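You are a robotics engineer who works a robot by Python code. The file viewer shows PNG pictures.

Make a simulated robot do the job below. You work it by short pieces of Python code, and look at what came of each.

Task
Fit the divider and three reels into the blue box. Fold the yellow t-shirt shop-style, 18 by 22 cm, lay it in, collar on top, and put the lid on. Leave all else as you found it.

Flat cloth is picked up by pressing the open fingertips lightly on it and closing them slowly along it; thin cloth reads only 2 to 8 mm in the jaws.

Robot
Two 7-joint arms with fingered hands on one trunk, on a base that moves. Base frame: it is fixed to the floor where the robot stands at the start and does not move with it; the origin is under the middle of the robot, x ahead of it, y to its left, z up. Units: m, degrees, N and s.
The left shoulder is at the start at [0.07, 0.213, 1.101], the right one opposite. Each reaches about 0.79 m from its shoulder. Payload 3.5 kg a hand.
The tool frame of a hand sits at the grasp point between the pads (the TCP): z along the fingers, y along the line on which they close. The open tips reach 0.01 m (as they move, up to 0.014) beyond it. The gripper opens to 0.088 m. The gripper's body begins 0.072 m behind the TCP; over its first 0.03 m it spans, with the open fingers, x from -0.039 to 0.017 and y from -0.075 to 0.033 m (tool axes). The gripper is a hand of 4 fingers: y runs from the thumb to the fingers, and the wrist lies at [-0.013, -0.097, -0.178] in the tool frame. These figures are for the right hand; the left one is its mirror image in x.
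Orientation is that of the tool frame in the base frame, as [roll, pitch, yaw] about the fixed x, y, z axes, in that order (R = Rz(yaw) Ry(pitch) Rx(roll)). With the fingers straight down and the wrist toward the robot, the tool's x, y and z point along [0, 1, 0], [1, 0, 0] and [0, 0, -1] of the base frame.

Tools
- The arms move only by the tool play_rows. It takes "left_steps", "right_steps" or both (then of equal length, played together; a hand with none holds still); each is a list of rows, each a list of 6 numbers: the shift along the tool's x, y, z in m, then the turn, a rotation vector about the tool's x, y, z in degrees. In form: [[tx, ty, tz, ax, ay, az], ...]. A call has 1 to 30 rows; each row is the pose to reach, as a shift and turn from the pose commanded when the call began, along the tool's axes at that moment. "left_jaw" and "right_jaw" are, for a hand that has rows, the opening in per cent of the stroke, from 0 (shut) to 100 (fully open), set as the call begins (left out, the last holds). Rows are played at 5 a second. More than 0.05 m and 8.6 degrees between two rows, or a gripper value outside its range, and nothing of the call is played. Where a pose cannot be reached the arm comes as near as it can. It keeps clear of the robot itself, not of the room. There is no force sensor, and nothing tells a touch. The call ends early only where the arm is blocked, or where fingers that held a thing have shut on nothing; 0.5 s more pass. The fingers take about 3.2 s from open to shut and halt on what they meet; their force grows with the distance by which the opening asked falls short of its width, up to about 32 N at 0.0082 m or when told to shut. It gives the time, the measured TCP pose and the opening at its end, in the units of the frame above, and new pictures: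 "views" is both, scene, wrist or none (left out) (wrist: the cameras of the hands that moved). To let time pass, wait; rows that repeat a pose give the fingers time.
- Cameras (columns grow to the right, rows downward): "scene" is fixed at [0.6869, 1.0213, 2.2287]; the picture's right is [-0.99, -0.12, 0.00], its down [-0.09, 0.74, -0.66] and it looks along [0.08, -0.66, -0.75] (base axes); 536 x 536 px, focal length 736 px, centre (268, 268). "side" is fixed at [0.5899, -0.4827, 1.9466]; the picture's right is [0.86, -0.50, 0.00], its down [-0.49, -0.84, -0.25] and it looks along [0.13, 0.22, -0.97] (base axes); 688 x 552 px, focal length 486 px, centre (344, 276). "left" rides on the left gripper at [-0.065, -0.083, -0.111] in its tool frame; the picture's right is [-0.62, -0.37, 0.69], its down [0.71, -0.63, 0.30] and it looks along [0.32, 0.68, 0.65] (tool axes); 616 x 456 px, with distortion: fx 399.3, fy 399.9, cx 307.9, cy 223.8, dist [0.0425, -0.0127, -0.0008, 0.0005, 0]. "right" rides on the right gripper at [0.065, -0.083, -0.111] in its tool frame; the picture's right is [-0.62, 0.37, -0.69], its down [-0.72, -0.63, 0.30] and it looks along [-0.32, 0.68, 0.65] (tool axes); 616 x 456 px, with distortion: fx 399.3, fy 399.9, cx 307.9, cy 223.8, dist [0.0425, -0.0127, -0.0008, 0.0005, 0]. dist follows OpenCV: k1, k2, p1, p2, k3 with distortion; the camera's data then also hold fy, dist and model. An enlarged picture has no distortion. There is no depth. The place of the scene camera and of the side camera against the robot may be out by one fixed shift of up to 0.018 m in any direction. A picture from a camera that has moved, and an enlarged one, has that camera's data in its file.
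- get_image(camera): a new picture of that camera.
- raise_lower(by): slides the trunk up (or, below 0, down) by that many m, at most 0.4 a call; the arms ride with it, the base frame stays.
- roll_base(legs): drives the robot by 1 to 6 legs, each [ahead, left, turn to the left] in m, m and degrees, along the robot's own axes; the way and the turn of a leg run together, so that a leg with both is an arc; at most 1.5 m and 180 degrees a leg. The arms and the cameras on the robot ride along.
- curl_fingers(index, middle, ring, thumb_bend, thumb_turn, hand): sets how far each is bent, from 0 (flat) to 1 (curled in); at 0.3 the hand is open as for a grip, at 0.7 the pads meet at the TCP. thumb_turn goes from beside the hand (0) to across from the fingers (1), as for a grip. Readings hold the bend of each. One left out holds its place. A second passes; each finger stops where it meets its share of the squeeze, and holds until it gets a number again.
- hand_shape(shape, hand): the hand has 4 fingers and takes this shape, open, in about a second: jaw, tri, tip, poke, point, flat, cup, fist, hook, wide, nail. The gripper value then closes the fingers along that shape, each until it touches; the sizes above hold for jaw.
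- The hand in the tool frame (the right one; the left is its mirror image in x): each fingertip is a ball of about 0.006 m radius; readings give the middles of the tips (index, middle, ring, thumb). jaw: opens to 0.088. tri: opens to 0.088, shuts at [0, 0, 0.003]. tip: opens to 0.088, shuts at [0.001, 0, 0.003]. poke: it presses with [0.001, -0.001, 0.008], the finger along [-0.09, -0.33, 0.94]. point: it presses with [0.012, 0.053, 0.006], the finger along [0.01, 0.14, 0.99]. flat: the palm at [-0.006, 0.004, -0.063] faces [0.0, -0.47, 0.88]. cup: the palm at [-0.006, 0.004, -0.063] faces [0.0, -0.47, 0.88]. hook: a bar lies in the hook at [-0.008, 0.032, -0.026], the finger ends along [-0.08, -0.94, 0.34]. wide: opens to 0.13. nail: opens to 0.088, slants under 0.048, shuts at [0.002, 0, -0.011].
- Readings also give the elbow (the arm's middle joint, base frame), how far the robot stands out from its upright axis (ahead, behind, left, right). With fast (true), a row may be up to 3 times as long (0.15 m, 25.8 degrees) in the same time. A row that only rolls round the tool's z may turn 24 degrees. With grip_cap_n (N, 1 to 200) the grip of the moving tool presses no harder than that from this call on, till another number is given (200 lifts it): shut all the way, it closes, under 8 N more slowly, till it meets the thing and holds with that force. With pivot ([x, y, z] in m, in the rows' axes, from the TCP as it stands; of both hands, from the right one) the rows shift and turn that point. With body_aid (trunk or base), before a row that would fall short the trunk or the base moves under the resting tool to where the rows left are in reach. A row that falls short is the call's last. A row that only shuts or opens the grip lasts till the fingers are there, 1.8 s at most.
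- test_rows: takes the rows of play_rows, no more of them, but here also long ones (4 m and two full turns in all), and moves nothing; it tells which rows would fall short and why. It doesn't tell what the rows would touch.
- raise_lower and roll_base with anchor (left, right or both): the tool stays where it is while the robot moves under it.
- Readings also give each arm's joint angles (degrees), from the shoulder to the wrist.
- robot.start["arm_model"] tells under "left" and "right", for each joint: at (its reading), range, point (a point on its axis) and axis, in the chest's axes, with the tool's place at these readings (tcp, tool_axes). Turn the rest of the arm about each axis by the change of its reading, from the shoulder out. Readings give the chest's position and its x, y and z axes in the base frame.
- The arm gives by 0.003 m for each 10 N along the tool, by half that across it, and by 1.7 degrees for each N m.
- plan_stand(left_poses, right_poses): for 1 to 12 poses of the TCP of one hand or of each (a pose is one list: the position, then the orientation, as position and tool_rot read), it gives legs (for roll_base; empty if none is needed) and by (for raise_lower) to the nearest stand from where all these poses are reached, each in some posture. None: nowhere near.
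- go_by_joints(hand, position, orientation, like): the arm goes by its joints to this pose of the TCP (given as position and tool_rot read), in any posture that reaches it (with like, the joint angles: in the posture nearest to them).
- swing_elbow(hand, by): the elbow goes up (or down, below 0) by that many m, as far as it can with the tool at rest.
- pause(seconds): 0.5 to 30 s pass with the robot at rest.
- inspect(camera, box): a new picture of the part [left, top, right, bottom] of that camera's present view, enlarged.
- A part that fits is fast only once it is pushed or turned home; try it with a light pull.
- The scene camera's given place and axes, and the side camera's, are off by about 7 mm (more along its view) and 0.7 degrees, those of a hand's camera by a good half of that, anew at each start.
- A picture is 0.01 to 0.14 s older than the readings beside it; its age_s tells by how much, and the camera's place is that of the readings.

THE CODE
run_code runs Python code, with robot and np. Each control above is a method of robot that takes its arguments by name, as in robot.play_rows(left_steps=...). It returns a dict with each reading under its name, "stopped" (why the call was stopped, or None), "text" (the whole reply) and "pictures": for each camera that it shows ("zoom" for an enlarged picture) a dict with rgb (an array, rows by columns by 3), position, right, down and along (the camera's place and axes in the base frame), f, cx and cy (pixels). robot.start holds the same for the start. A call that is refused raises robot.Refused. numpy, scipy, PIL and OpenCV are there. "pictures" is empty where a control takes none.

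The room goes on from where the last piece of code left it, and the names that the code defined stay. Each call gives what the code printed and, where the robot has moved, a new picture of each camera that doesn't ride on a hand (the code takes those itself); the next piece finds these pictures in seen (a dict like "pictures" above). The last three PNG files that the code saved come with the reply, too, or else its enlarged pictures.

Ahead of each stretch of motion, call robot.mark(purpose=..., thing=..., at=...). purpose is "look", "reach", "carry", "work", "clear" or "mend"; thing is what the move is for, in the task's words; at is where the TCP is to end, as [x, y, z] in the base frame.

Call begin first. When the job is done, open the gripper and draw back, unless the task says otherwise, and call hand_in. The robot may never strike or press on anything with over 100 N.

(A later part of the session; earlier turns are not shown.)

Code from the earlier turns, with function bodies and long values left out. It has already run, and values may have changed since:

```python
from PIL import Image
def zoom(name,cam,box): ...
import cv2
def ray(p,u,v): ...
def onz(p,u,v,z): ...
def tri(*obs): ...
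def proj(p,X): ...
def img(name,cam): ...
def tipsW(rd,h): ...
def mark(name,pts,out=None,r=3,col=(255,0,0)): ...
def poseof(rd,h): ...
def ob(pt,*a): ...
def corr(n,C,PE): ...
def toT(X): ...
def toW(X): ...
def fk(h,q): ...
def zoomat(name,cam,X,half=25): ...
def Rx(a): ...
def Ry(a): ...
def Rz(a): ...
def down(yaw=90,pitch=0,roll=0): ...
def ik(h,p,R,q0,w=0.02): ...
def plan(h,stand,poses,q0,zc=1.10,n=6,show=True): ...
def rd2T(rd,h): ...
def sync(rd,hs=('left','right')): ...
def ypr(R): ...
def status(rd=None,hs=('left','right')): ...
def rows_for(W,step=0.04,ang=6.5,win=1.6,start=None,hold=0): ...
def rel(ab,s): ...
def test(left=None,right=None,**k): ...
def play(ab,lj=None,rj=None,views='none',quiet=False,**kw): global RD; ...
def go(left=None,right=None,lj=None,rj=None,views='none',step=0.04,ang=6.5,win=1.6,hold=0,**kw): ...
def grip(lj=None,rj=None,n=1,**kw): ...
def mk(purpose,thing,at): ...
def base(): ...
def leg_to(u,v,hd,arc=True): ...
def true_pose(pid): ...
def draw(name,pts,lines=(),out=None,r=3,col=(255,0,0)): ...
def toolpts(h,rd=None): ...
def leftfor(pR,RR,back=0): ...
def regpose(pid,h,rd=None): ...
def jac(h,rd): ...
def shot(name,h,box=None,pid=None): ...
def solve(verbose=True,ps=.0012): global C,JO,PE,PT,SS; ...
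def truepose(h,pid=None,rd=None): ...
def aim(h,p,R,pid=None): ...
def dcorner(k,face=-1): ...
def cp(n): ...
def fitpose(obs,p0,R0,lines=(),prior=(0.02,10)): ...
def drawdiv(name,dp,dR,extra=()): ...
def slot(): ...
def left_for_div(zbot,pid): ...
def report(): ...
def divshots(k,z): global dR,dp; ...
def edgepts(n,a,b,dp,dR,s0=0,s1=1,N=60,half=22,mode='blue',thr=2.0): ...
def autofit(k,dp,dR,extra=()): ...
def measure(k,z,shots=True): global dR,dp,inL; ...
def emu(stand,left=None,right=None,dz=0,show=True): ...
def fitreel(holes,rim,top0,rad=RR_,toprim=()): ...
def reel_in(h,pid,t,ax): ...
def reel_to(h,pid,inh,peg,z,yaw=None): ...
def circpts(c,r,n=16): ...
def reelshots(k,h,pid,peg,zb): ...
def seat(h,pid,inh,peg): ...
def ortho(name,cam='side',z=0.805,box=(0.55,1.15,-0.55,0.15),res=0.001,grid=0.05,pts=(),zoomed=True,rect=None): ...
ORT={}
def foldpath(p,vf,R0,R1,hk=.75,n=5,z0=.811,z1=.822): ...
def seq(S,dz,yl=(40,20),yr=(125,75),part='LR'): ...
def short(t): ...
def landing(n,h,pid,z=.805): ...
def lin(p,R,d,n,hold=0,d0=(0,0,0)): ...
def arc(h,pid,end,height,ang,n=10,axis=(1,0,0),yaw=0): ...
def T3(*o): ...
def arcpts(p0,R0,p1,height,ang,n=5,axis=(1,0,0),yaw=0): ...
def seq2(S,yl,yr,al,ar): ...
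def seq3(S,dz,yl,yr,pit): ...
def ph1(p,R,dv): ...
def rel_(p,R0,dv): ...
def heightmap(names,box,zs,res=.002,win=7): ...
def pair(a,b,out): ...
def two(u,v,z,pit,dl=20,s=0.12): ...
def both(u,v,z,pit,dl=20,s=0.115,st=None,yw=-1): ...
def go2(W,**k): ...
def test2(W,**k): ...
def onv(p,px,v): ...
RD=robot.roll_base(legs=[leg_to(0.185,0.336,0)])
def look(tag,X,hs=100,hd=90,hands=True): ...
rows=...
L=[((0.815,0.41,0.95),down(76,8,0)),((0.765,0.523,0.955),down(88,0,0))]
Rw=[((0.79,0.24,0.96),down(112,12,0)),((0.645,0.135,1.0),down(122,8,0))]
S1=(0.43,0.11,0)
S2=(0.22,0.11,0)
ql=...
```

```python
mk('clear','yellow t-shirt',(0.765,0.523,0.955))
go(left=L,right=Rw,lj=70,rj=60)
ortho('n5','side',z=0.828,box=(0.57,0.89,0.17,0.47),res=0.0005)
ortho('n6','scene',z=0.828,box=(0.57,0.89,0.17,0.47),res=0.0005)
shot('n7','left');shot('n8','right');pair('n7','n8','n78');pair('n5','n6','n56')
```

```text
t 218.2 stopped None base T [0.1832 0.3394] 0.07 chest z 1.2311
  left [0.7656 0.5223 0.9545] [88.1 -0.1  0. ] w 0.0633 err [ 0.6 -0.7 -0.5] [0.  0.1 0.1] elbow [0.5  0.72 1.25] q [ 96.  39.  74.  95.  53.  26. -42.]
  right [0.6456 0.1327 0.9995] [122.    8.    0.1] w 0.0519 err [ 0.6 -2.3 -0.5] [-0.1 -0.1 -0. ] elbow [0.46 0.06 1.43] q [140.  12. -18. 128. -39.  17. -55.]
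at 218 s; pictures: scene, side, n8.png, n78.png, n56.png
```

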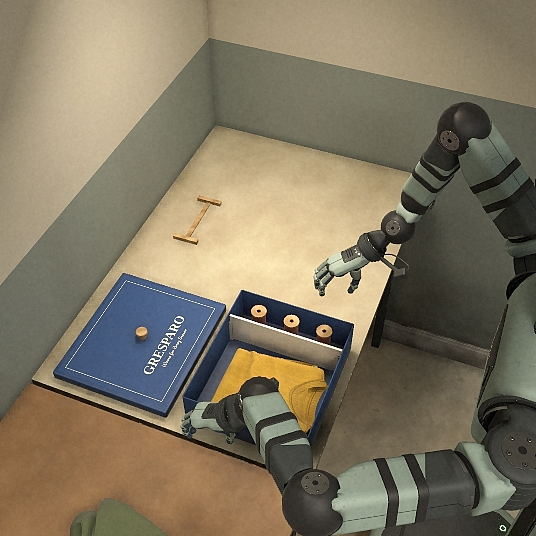

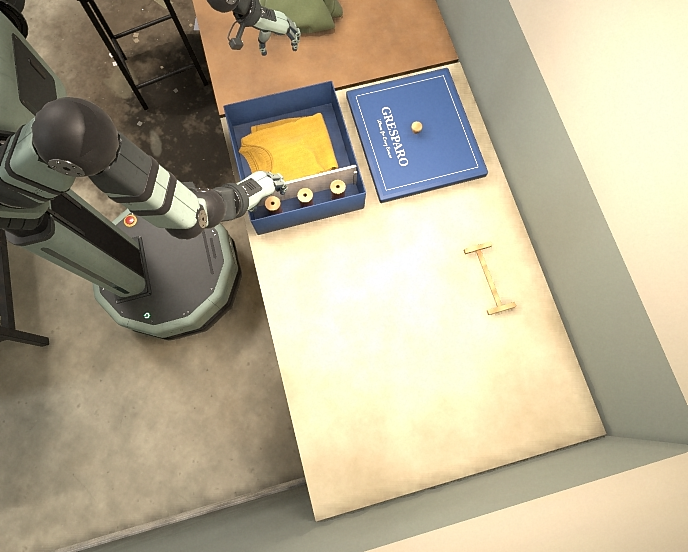

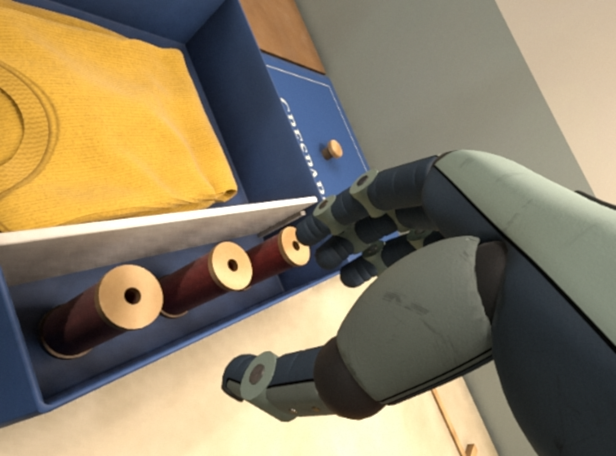

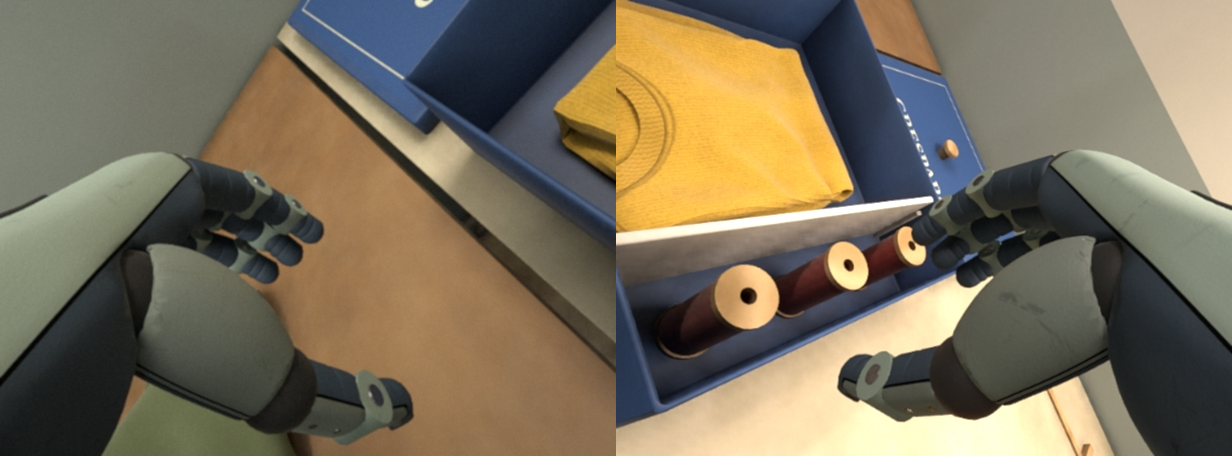

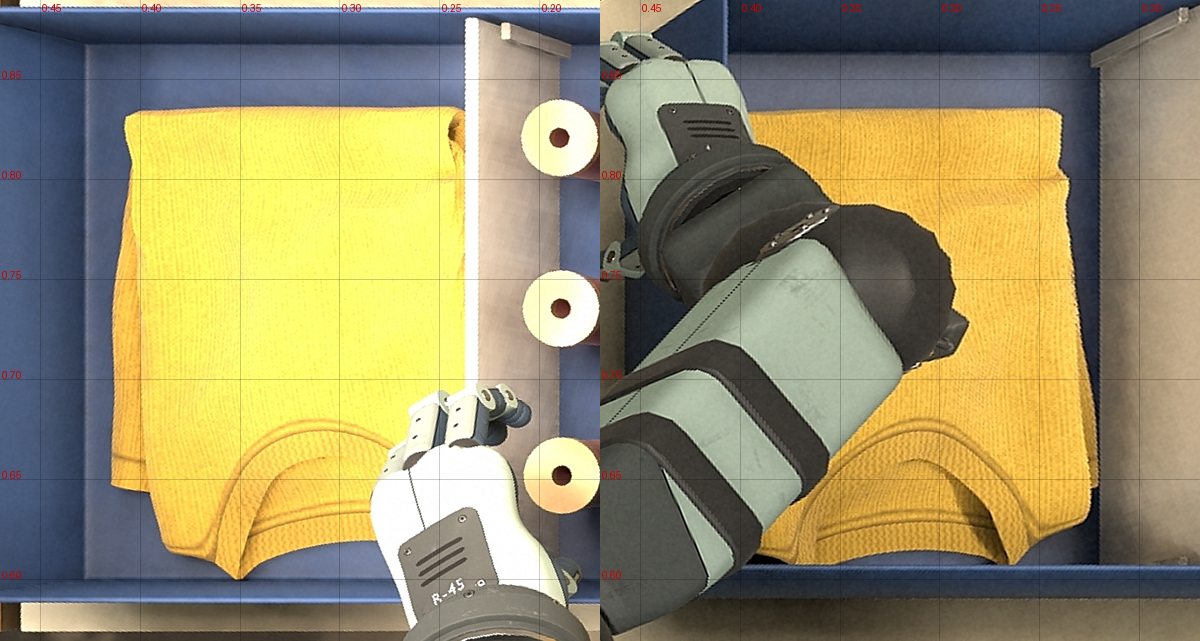

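```python
def o2p(name,x,y,z):
    "pixel of an ortho picture -> pixel of its raw zoom"
    o,U,V=ORT[name];r=U[0]-U[1];X=np.array([U[0]-y*r,V[0]-x*r,z]);return (name+'_raw',)+tuple(proj(cp(name+'_raw'),toW(X))),X
pts=[]
def at(name,x,y,zz):
    (n,u,v),_=o2p(name,x,y,0.828);return toT(onz(cp(n),u,v,zz))
for nm,a in dict(colL=('n5',238,579,.83),shL=('n5',165,549,.826),hemL=('n5',111,488,.812),midL=('n5',112,300,.812),foldL=('n5',126,117,.826),foldM=('n5',300,107,.826),foldR=('n6',458,110,.826),sideR=('n6',468,180,.83),hemR=('n6',498,485,.812),shR=('n6',488,520,.828),colR=('n6',415,566,.83)).items():
    X=at(*a);pts.append(X[:2]);print(nm,X.round(4))
P=np.array(pts,dtype='float32')
print('extent u,v',P.max(0)-P.min(0),'min rect',cv2.minAreaRect(P*1000))
U,V,Hh,Sc=heightmap(['n5_raw','n8'],(0.60,0.85,0.22,0.43),np.arange(0.805,0.865,0.001),win=7)
print('     ',' '.join('%4d'%round(v*1000) for v in V[::15]))
for i in range(0,len(U),15): print('%.3f'%U[i],' '.join(('%4d'%round((Hh[i,j]-0.805)*1000) if Sc[i,j]>0.45 else '   .') for j in range(0,len(V),15)))
```

```text
colL [0.6007 0.3497 0.83  ]
shL [0.6154 0.3887 0.826 ]
hemL [0.6454 0.425  0.812 ]
midL [0.7408 0.4245 0.812 ]
foldL [0.8318 0.4082 0.826 ]
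foldM [0.8368 0.3211 0.826 ]
foldR [0.8355 0.2398 0.826 ]
sideR [0.7993 0.2374 0.83  ]
hemR [0.6503 0.2105 0.812 ]
shR [0.6299 0.2261 0.828 ]
colR [0.6066 0.2639 0.83  ]
extent u,v [0.2361 0.2145] min rect ((719.5374755859375, 321.84674072265625), (234.03756713867188, 214.42745971679688), 3.285367250442505)
       430  415  400  385  370  355  340  325  310  295  280  265  250  235
0.850    .    .    .    .   22   22   21   32   32    .   33    .    .   57
0.835    .    .   25   23   22   22   22   22   23   25   25   25   25    .
0.820    .   26   25   22   22   21   21   22   23   24   25   25   24    .
0.805    .   24   25   25    .    .    .    .    .    .    .    .    .    .
0.790    .   23   23    .    .    .    .    .    .    .    .    .    .    .
0.775   14   15   15    .    .    .    .    .    .    .    .    .    .    .
0.760   14   16    .    .    .    .    .    .    .    .    .    .    .    .
0.745   14   14    .    .    .    .    .    .    .    .    .    .    .   57
0.730   12   13    .    .    .    .    .    .   32    .    .    .    .   58
0.715   11   11    .    .    .    .    .   33   32    .    .    .    .    .
0.700   11   11    .    .    .    .    .   32   32   28   22    .    .    .
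0.685    .    .    .   25    .   28   28   27   26   23    .    .    .    .
0.670    .    .    .    .   26   25   26   26    .    .    .    .    .    .
0.655    .    .    .    .    .    .    .   22   21    .    .    .    .    .
0.640    .    .    .    .    .    .    .    .    .    .    .    .    .    .
0.625    .    .    .    .    .    .    .    .    .    .    .    .    .    .
0.610    .    .    .    .    .    .    .    .    .    .    .    .    .    .
at 218 s; pictures: none, as the robot has not moved
```

```python
zoomat('p1','side',toW([0.69,0.40,0.82]),half=30)
zoomat('p2','scene',toW([0.68,0.235,0.82]),half=32)
pair('p1','p2','p12')
shot('p3','right',box=[0,0,300,260],pid='n8')
shot('p4','left',box=[466,20,616,200],pid='n7');pair('p3','p4','p34');pair('p1','p2','p12')
```

```text
at 218 s; pictures: p4.png, p34.png, p12.png
```

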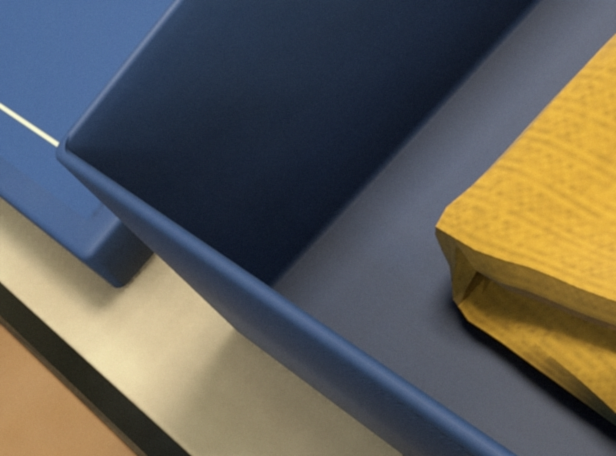

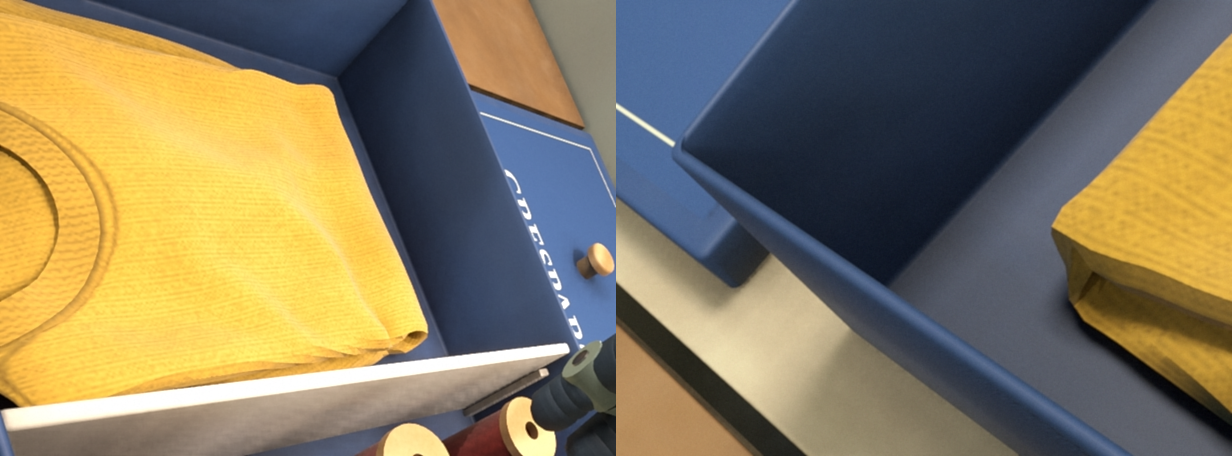

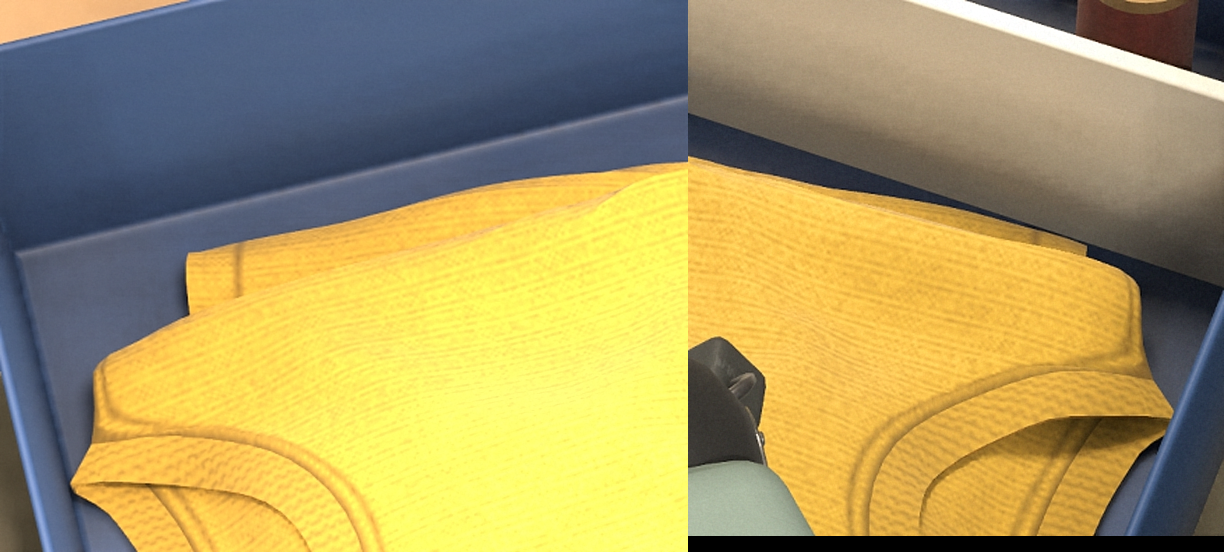

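```python
mk('mend','yellow t-shirt edge',(0.665,0.38,0.86))
RD=robot.curl_fingers(index=0.3,middle=0.3,ring=0.3,thumb_bend=0.1,thumb_turn=0.0,hand='right')
print(RD['right_fingertips'],RD['right_bend'],RD['right_shape'])
Rk=down(180,12,-4)
print('tips rel',[(Rk@np.array(x)).round(4) for x in RD['right_fingertips']],'cam',(Rk@np.array([0.065,-0.083,-0.111])).round(3))
tipo=np.mean([Rk@np.array(x) for x in RD['right_fingertips'][:3]],0)
P1=np.array([0.672,0.4305,0.8135])-tipo;print(P1)
Rw=[((0.66,0.25,0.96),down(150,10,0)),(P1+[0,-0.003,0.10],Rk),(P1,Rk),(P1+[0,-0.033,0],Rk),(P1+[0.085,0,0],Rk)]
plan('right',base(),Rw,RD['right_joint angles'],zc=1.232)
test(right=Rw)
```

```text
[[0.0055, 0.0423, 0.0034], [-0.0097, 0.0503, 0.0025], [-0.0232, 0.0511, 0.0001], [0.034, -0.0617, -0.0087]] [0.37, 0.3, 0.3, 0.14, 0.73] fingers
tips rel [array([-0.0052,  0.0422,  0.0051]), array([0.0099, 0.0496, 0.0087]), array([0.0232, 0.0497, 0.0121]), array([-0.0345, -0.0617, -0.0067])] cam [-0.073 -0.103  0.087]
[0.6627 0.3834 0.8049]
right [0.66 0.25 0.96] q [125.   4.  -5. 111. -44.   7. -63.] err 0.000 elbow [0.51 0.1  1.38] wrist [0.59 0.09 1.17]
right [0.6627 0.3804 0.9049] q [108.  -8.   4.  84. -47.  -6. -69.] err 0.000 elbow [0.54 0.17 1.29] wrist [0.65 0.19 1.1 ]
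right [0.6627 0.3834 0.8049] q [ 89.  -8.   3.  66. -45.  -7. -72.] err 0.000 elbow [0.54 0.17 1.2 ] wrist [0.65 0.2  1.  ]
right [0.6627 0.3504 0.8049] q [ 89.  -4.   1.  69. -48.  -8. -74.] err 0.000 elbow [0.54 0.15 1.2 ] wrist [0.65 0.16 1.  ]
right [0.7477 0.3834 0.8049] q [ 68.  -5.  27.  20. -32. -43. -74.] err 0.000 elbow [0.51 0.16 1.1 ] wrist [0.7  0.2  0.98]
17 rows; every row is in reach
right fingertips at the last pose, as now bent (base frame): [[0.826, 0.222, 0.809], [0.843, 0.225, 0.813], [0.855, 0.222, 0.817], [0.771, 0.129, 0.798]]
at 219 s; pictures: scene, side
```

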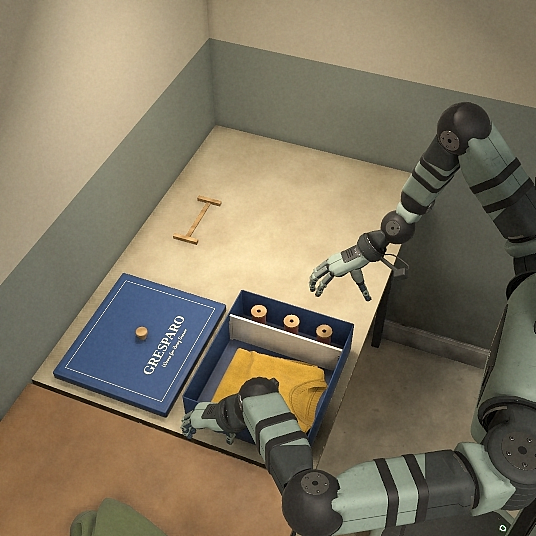

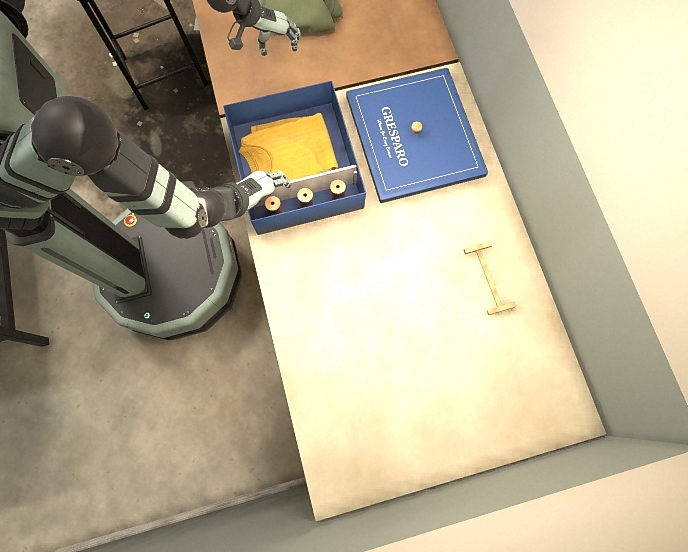

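```python
r=robot.get_image(camera='right');print({k:v for k,v in r.items() if k in('right_fingertips','right_bend','clock')});print(r['text'][:600])
Image.fromarray(r['pictures']['right']['rgb']).save('q0.png')
zoomat('q1','scene',toW([0.63,0.12,1.03]),half=50);zoomat('q2','side',toW([0.63,0.12,1.03]),half=50);pair('q1','q2','q12')
Image.fromarray(r['pictures']['right']['rgb']).save('q0.png')
```

```text
{}
taken
at 219 s; pictures: q2.png, q12.png, q0.png
```

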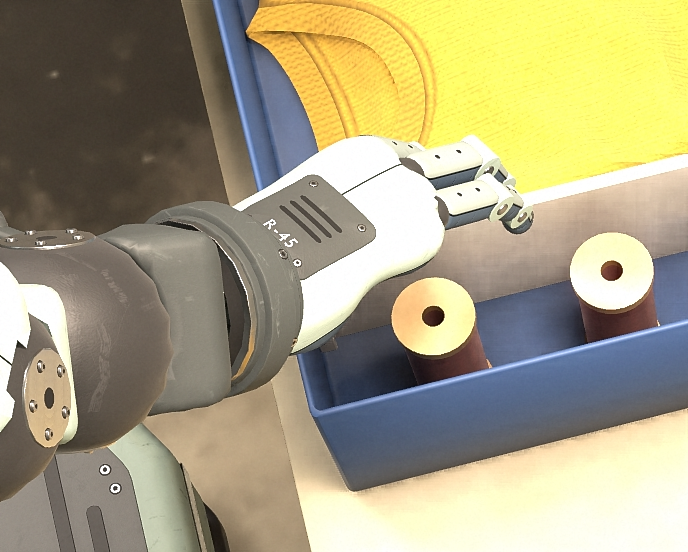

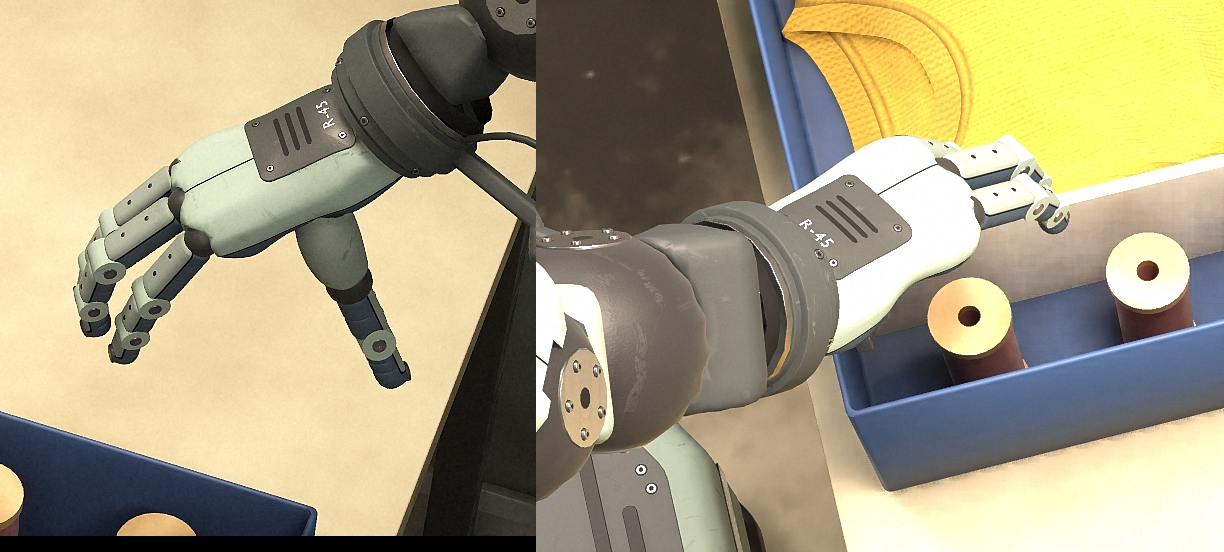

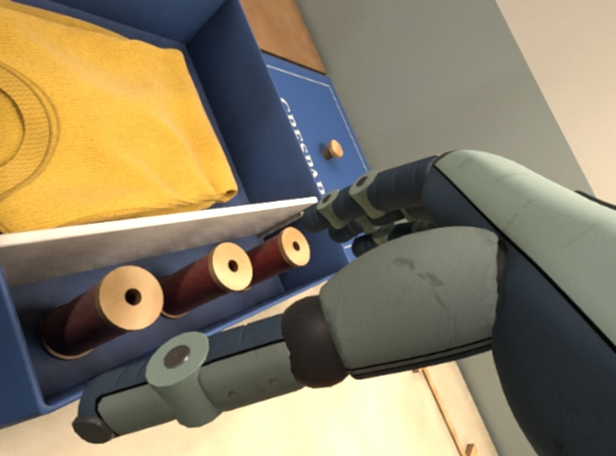

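```python
shot('q3','right')
tp,tR=truepose('right');draw('q3',[toW(tp+tR@np.array(x)) for x in RD['right_fingertips']],r=6)
print(RD['text'])
```

```text
clock: 219.5
left_position: [0.8726, 0.3119, 0.954]
left_tool_rot: [-180.0, 0.0, 73.4]
left_gripper_width: 0.0633
left_shape: jaw
left_bend: [0.42, 0.42, 0.42, 0.4, 0.99]
left_fingertips: [[-0.0053, 0.0371, 0.0036], [0.009, 0.0367, 0.003], [0.0227, 0.0371, 0.001], [-0.0001, -0.0364, 0.003]]
left_joint angles: [95.8, 39.4, 73.6, 94.9, 53.2, 25.8, -41.7]
left_elbow: [0.6611, 0.57, 1.2479]
right_position: [0.6578, -0.0344, 0.9999]
right_tool_rot: [172.0, 0.1, 107.3]
right_gripper_width: 0.0939
right_shape: fingers
right_bend: [0.37, 0.3, 0.3, 0.14, 0.73]
right_fingertips: [[0.0055, 0.0423, 0.0034], [-0.0097, 0.0503, 0.0025], [-0.0232, 0.0511, 0.0001], [0.034, -0.0617, -0.0087]]
right_joint angles: [139.9, 11.6, -18.1, 127.8, -39.0, 17.2, -54.5]
right_elbow: [0.4592, -0.059, 1.434]
trunk travel left (down, up): [-0.795, 0.045]
robot x, y, heading: [0.2632, 0.2819, -14.6]
stands out: [0.64, 0.26, 0.45, 0.38]
chest position: [0.2657, 0.2811, 1.2311]
chest axes: [[0.9683, -0.2498, -0.0034], [0.2498, 0.9683, 0.0], [0.0033, -0.0008, 1.0]]
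at 219 s; pictures: q3.png
```

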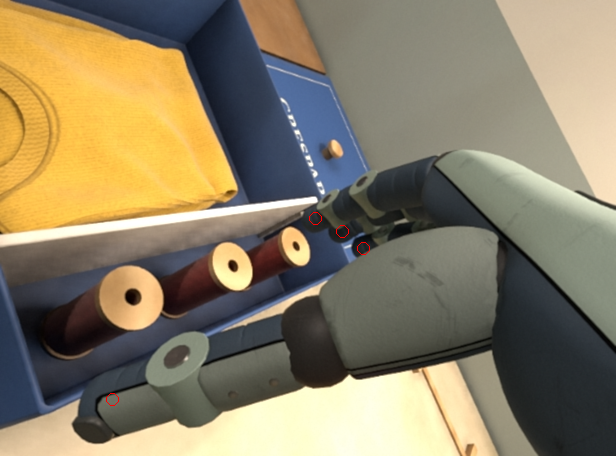

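```python
TIP=np.array([[0.005,0.049,0.002],[-0.009,0.05,0.003],[-0.023,0.05,0]])
def rake(u,v,z,R): return np.array([u,v,z])-R@TIP[1]
Rk1=down(184,10,8);Rk2=down(176,8,-7)
for R,u in((Rk1,0.674),(Rk2,0.758)):
    p=rake(u,0.4305,0.813,R);print(p,[(p+R@x).round(4) for x in TIP],'cam',(p+R@np.array([0.065,-0.083,-0.111])).round(3),'back',(p+R@np.array([-0.009,0.062,-0.025])).round(4))
Rw=[((0.66,0.25,0.965),down(150,10,3)),(rake(0.674,0.428,0.915,Rk1),Rk1),(rake(0.674,0.4305,0.813,Rk1),Rk1),(rake(0.674,0.398,0.813,Rk1),Rk1),(rake(0.758,0.4305,0.85,Rk2),Rk2),(rake(0.758,0.4305,0.813,Rk2),Rk2)]
plan('right',base(),Rw,RD['right_joint angles'],zc=1.232)
emu(base(),right=Rw)
```

```text
[0.669  0.3801 0.8085] [array([0.6604, 0.4281, 0.8157]), array([0.674 , 0.4305, 0.813 ]), array([0.6883, 0.4313, 0.814 ])] cam [0.627 0.274 0.911] back [0.6774 0.4378 0.8424]
[0.7453 0.3815 0.8079] [array([0.744 , 0.4306, 0.8122]), array([0.758 , 0.4305, 0.813 ]), array([0.7715, 0.4289, 0.8176])] cam [0.661 0.291 0.898] back [0.7552 0.4387 0.8422]
right [0.66  0.25  0.965] q [125.   5.  -5. 109. -45.   3. -61.] err 0.000 elbow [0.51 0.1  1.38] wrist [0.6  0.08 1.17]
right [0.669  0.3776 0.9105] q [101.  -5.   7.  65. -50. -30. -57.] err 0.000 elbow [0.54 0.16 1.26] wrist [0.69 0.19 1.1 ]
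right [0.669  0.3801 0.8085] q [ 79.  -5.  11.  43. -46. -35. -61.] err 0.000 elbow [0.53 0.16 1.15] wrist [0.69 0.2  0.99]
right [0.669  0.3476 0.8085] q [ 81.  -1.   9.  46. -48. -35. -62.] err 0.000 elbow [0.54 0.14 1.16] wrist [0.69 0.17 0.99]
right [0.7453 0.3815 0.8449] q [ 90.  -8.   6.  51. -38. -17. -62.] err 0.000 elbow [0.54 0.17 1.2 ] wrist [0.7  0.21 1.05]
right [0.7453 0.3815 0.8079] q [ 81.  -7.   7.  41. -37. -20. -63.] err 0.000 elbow [0.53 0.17 1.16] wrist [0.7  0.21 1.01]
[0.1832 0.3394 0.07  ] every row is in reach
at 219 s; pictures: scene, side
```

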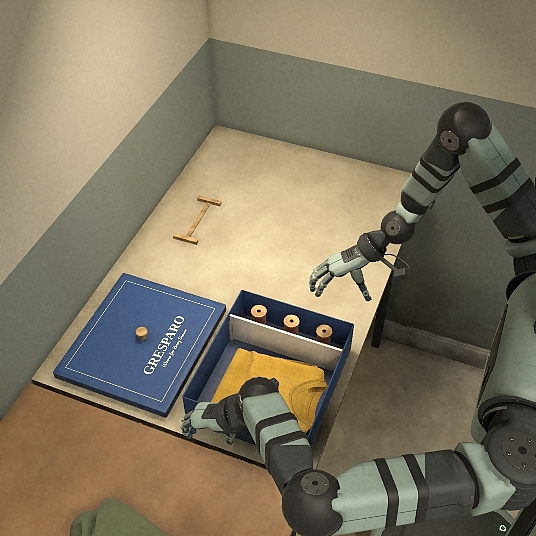

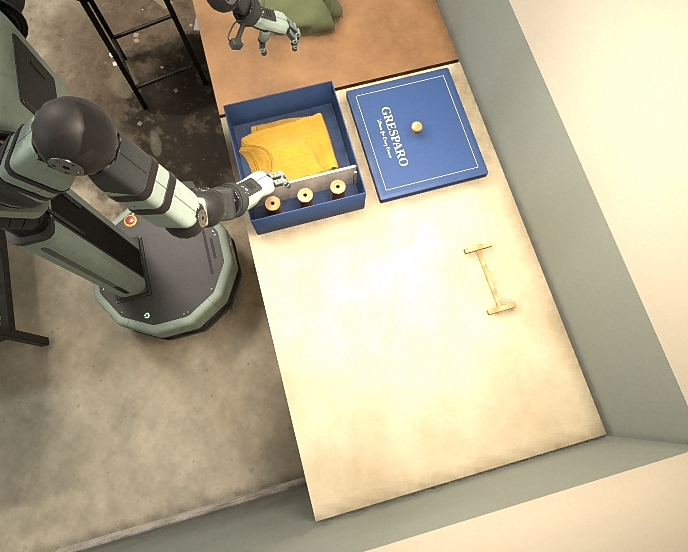

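```python
mk('mend','yellow t-shirt edge',(0.669,0.38,0.81))
go(right=[((0.66,0.25,0.975),down(150,10,3)),(rake(0.674,0.424,0.935,Rk1),Rk1),(rake(0.674,0.426,0.915,Rk1),Rk1,0.025)])
print(RD['right_fingertips'],RD['right_bend'])
tp,tR=truepose('right');tips=[tp+tR@np.array(x) for x in RD['right_fingertips']];print(np.round(tips,4))
look('q4',[0.69,0.38,0.87],hs=70,hd=65)
```

```text
t 222.5 stopped None base T [0.1832 0.3394] 0.07 chest z 1.2311
  right [0.6693 0.3745 0.9102] [-174.5   10.    -8. ] w 0.1246 err [ 0.3 -1.1 -0.3] [-0.1  0.1  0.1] elbow [0.55 0.16 1.27] q [102.  -5.   7.  68. -49. -29. -58.]
[[0.0048, 0.0469, 0.0034], [-0.0097, 0.0503, 0.0025], [-0.0232, 0.0511, 0.0001], [0.0901, -0.034, -0.0722]] [0.32, 0.3, 0.3, 0.18, 0.0]
[[0.6622 0.4186 0.9137]
 [0.6765 0.423  0.9132]
 [0.6901 0.4245 0.9138]
 [0.5942 0.3193 0.9847]]
at 223 s; pictures: scene, side, q4r.png, q4h.png, q4f.png
```

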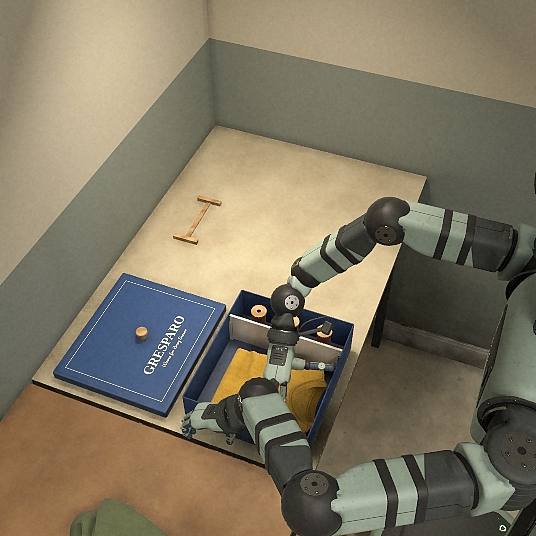

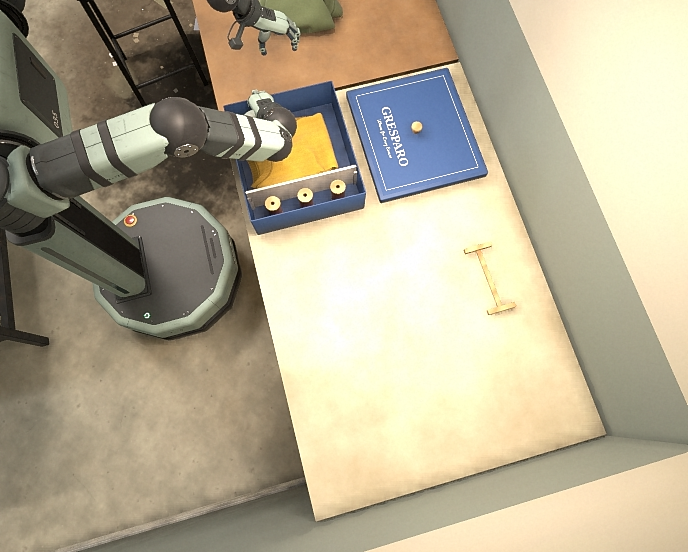

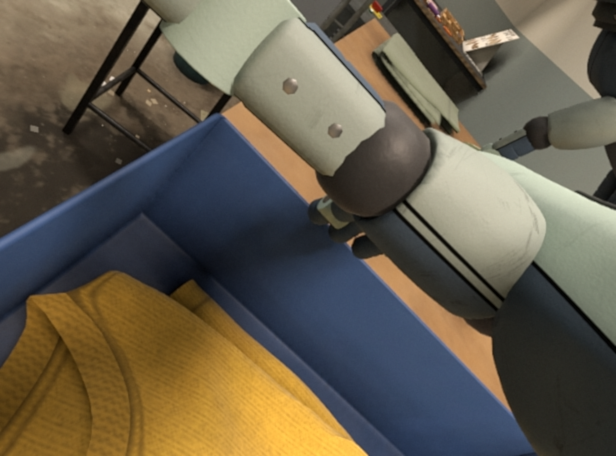

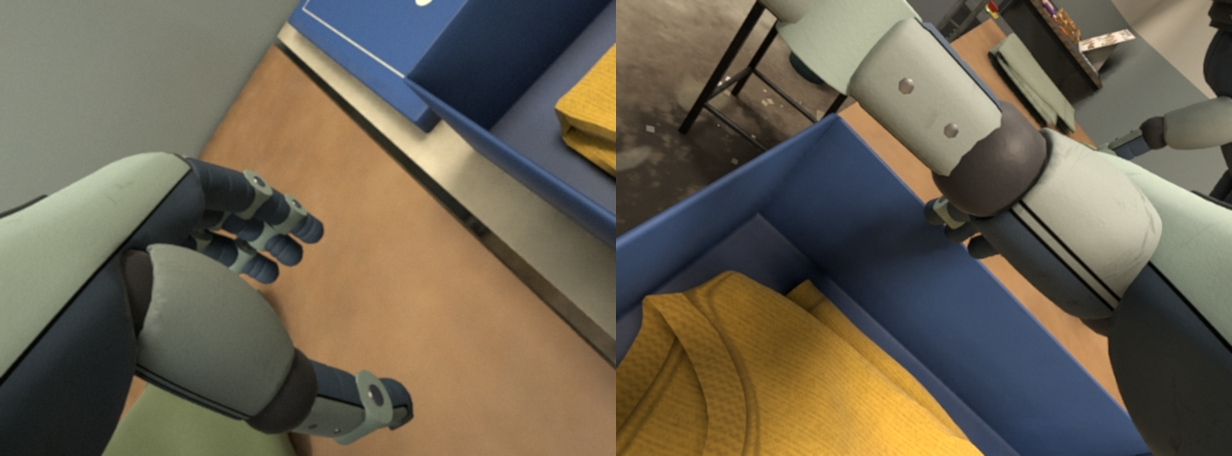

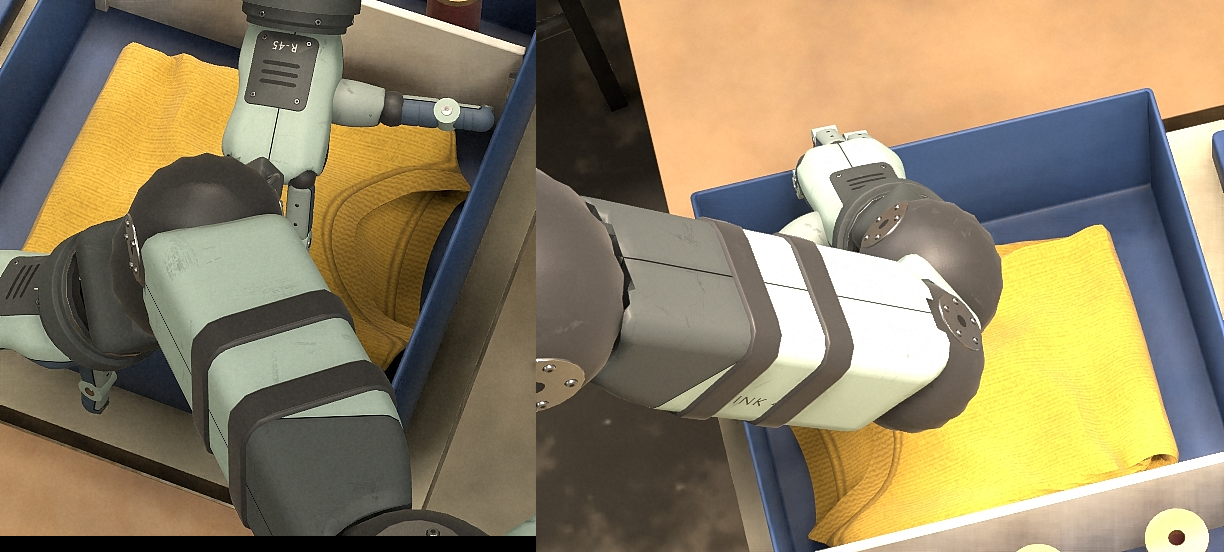

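```python
print('hem corner',T3(('p1',188,253),('q4r',193,279)))
print('shoulder L',T3(('p1',98,368),('q4r',112,271)))
print('collar tip L',T3(('p1',72,487),('q4r',28,297)))
print('rim corner',toT(onz(cp('q4r'),221,114,0.896)).round(4),'floor corner',toT(onz(cp('q4r'),143,213,0.805)).round(4),'wall foot',toT(onz(cp('q4r'),385,440,0.805)).round(4))
RD=robot.curl_fingers(thumb_bend=0.55,hand='right')
print(RD['right_fingertips'],RD['right_bend'])
tp,tR=truepose('right');tips=[tp+tR@np.array(x) for x in RD['right_fingertips']];print(np.round(tips,4))
look('q5',[0.69,0.38,0.87],hs=70,hd=65)
```

```text
hem corner (array([0.6481, 0.4181, 0.8226]), [0.0002, 0.0002])
shoulder L (array([0.6149, 0.3942, 0.8143]), [0.0001, 0.0001])
collar tip L (array([0.5997, 0.3603, 0.8121]), [0.0002, 0.0002])
rim corner [0.5978 0.445  0.896 ] floor corner [0.6002 0.4439 0.805 ] wall foot [0.8309 0.4422 0.805 ]
[[0.006, 0.0476, 0.0034], [-0.0097, 0.0503, 0.0025], [-0.0232, 0.0511, 0.0001], [0.0836, -0.0026, -0.0577]] [0.31, 0.3, 0.3, 0.38, 0.13]
[[0.6614 0.4189 0.9142]
 [0.6769 0.4227 0.9134]
 [0.6905 0.4242 0.914 ]
 [0.5968 0.3529 0.9755]]
at 224 s; pictures: scene, side, q5r.png, q5h.png, q5f.png
```

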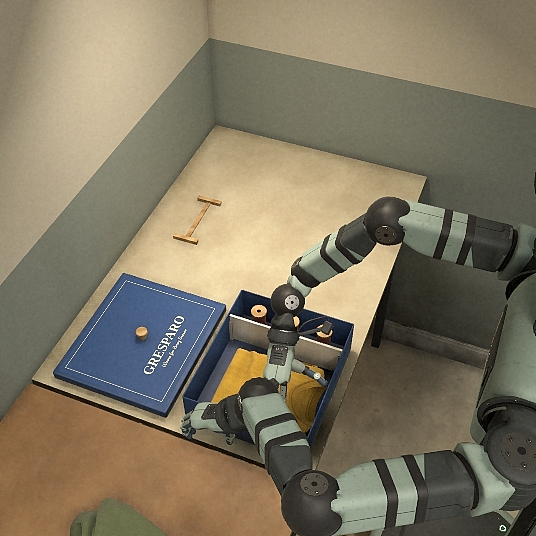

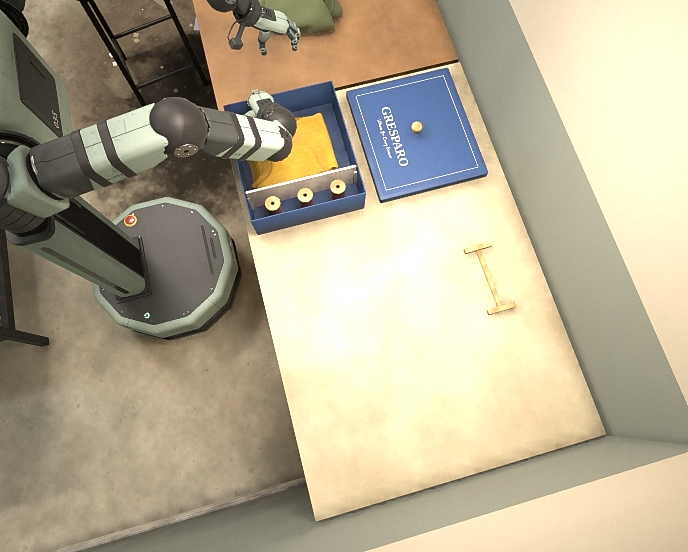

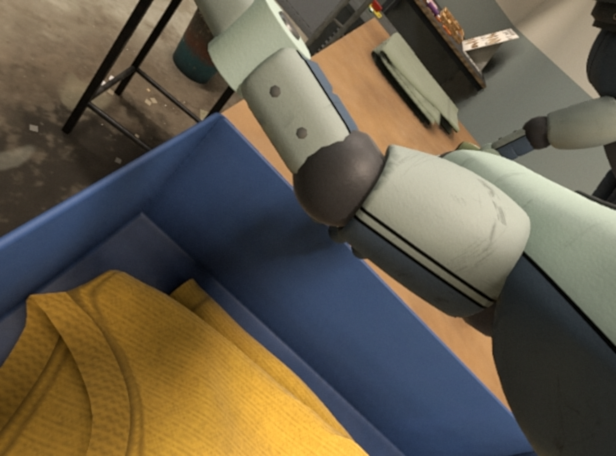

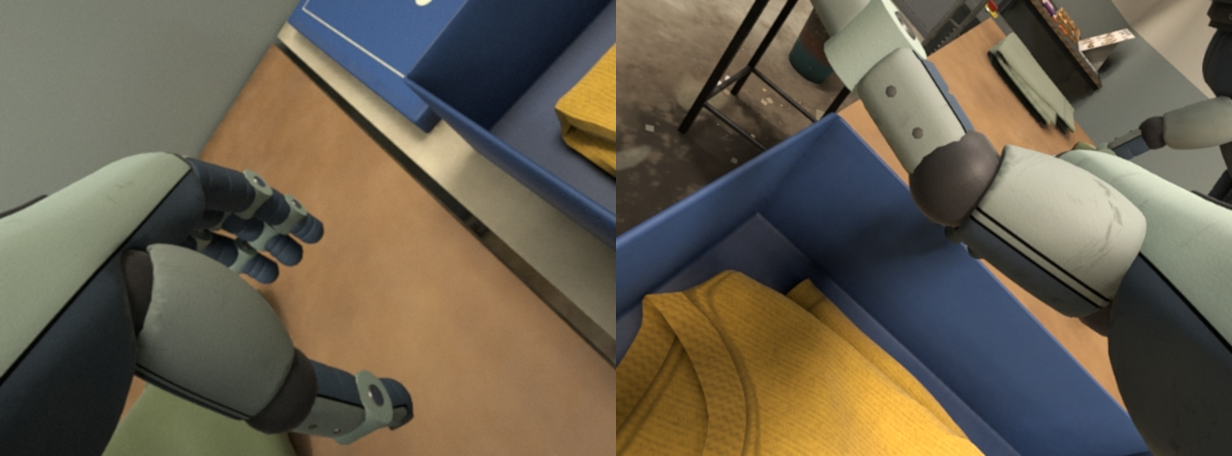

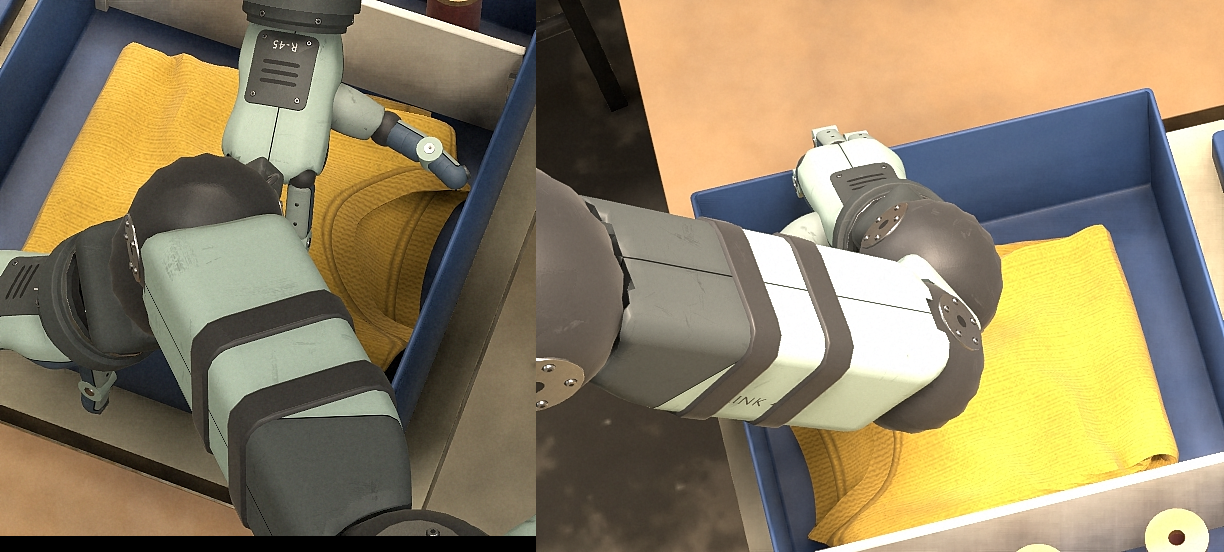

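```python
mk('mend','yellow t-shirt edge',(0.735,0.355,0.81))
go(right=[(rake(0.735,0.429,0.895,Rk2),Rk2),(rake(0.745,0.4315,0.845,Rk2),Rk2,0.025),(rake(0.745,0.4315,0.8155,Rk2),Rk2,0.015)],win=1.0)
print(RD['right_fingertips'],RD['right_bend'])
tp,tR=truepose('right');tips=[tp+tR@np.array(x) for x in RD['right_fingertips']];print(np.round(tips,4))
look('q6',[0.71,0.38,0.85],hs=70,hd=65)
```

```text
t 225.7 stopped None base T [0.1832 0.3394] 0.07 chest z 1.2312
  right [0.733  0.3817 0.8105] [175.2   8.1   7. ] w 0.0976 err [ 0.8 -0.8  0.1] [ 0.  -0.1  0.2] elbow [0.54 0.17 1.18] q [ 86.  -8.   4.  52. -39. -13. -64.]
[[0.0046, 0.0491, 0.0029], [-0.0097, 0.0503, 0.0025], [-0.0232, 0.0511, 0.0001], [0.0826, 0.0016, -0.0635]] [0.3, 0.3, 0.3, 0.38, 0.08]
[[0.7331 0.427  0.8111]
 [0.7473 0.4268 0.8135]
 [0.7604 0.426  0.8176]
 [0.6435 0.3787 0.8599]]
at 226 s; pictures: scene, side, q6r.png, q6h.png, q6f.png
```

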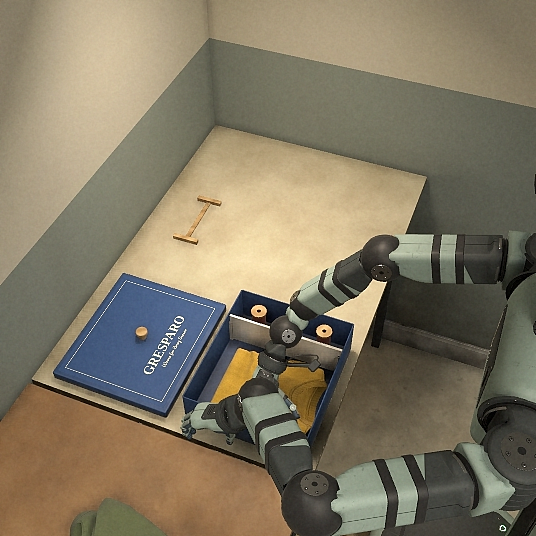

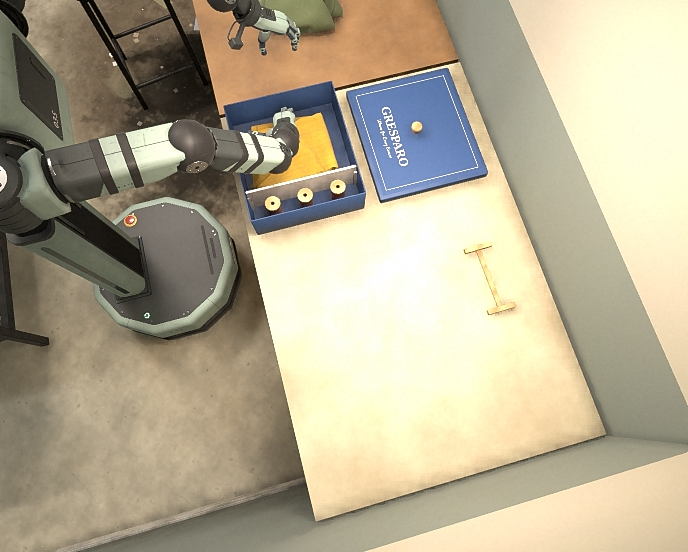

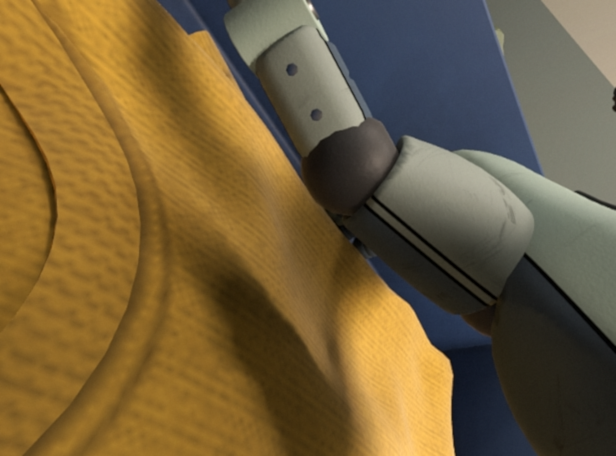

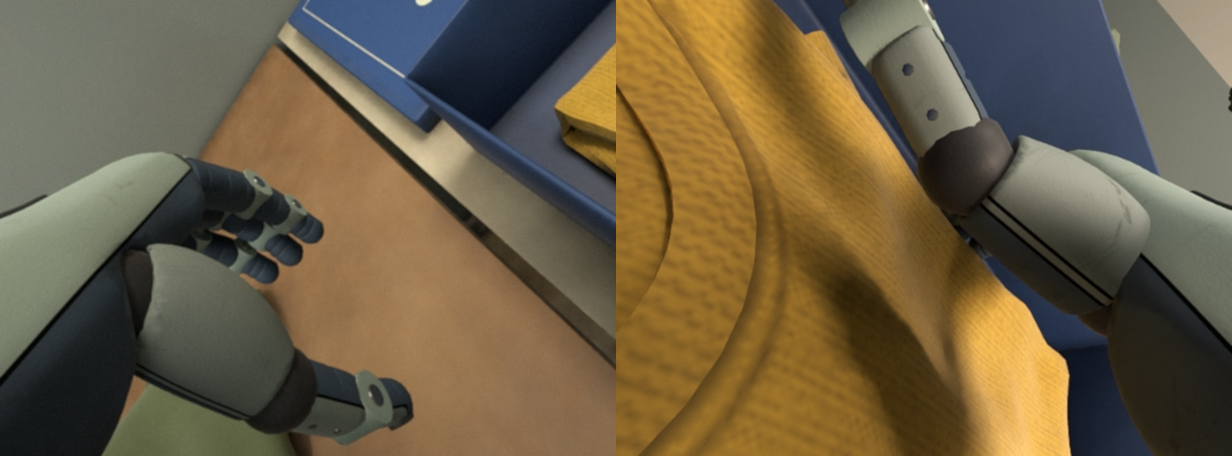

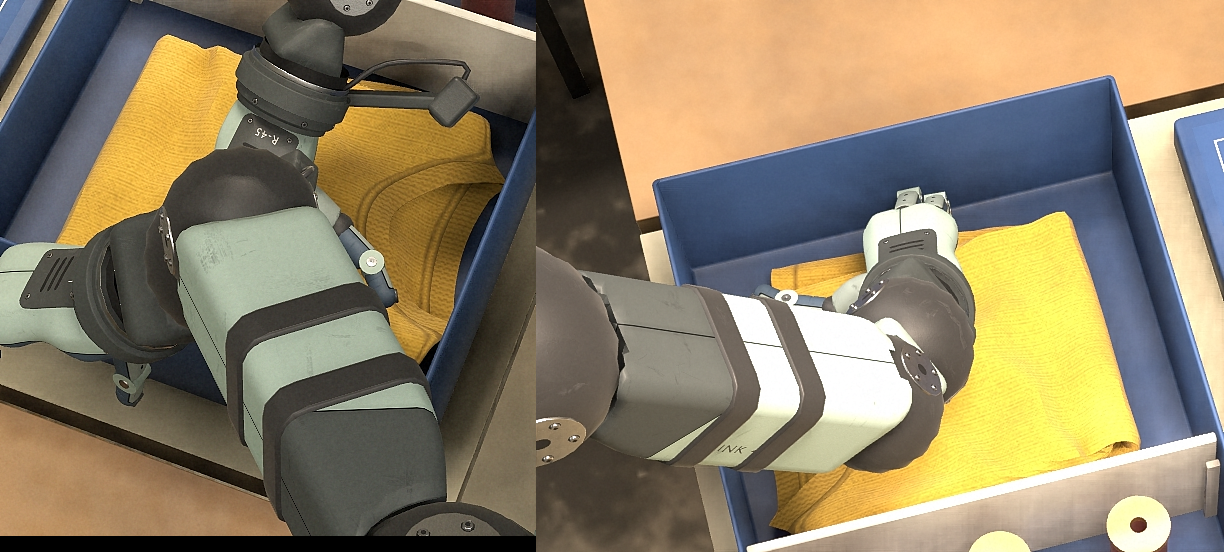

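```python
go(right=[(rake(0.745,0.404,0.8155,Rk2),Rk2,0.008)],win=1.0)
tp,tR=truepose('right');tips=[tp+tR@np.array(x) for x in RD['right_fingertips']];print(np.round(tips,4))
look('q7',[0.71,0.36,0.85],hs=70,hd=65)
```

```text
t 227.2 stopped None base T [0.1832 0.3394] 0.07 chest z 1.2311
  right [0.733  0.3542 0.8105] [175.3   8.    7. ] w 0.0981 err [ 0.7 -0.8  0.1] [-0.1 -0.1  0.2] elbow [0.54 0.16 1.19] q [ 87.  -6.   3.  54. -41. -13. -66.]
[[0.7321 0.4003 0.812 ]
 [0.747  0.3994 0.8134]
 [0.7601 0.3986 0.8176]
 [0.6433 0.3512 0.86  ]]
at 227 s; pictures: scene, side, q7r.png, q7h.png, q7f.png
```

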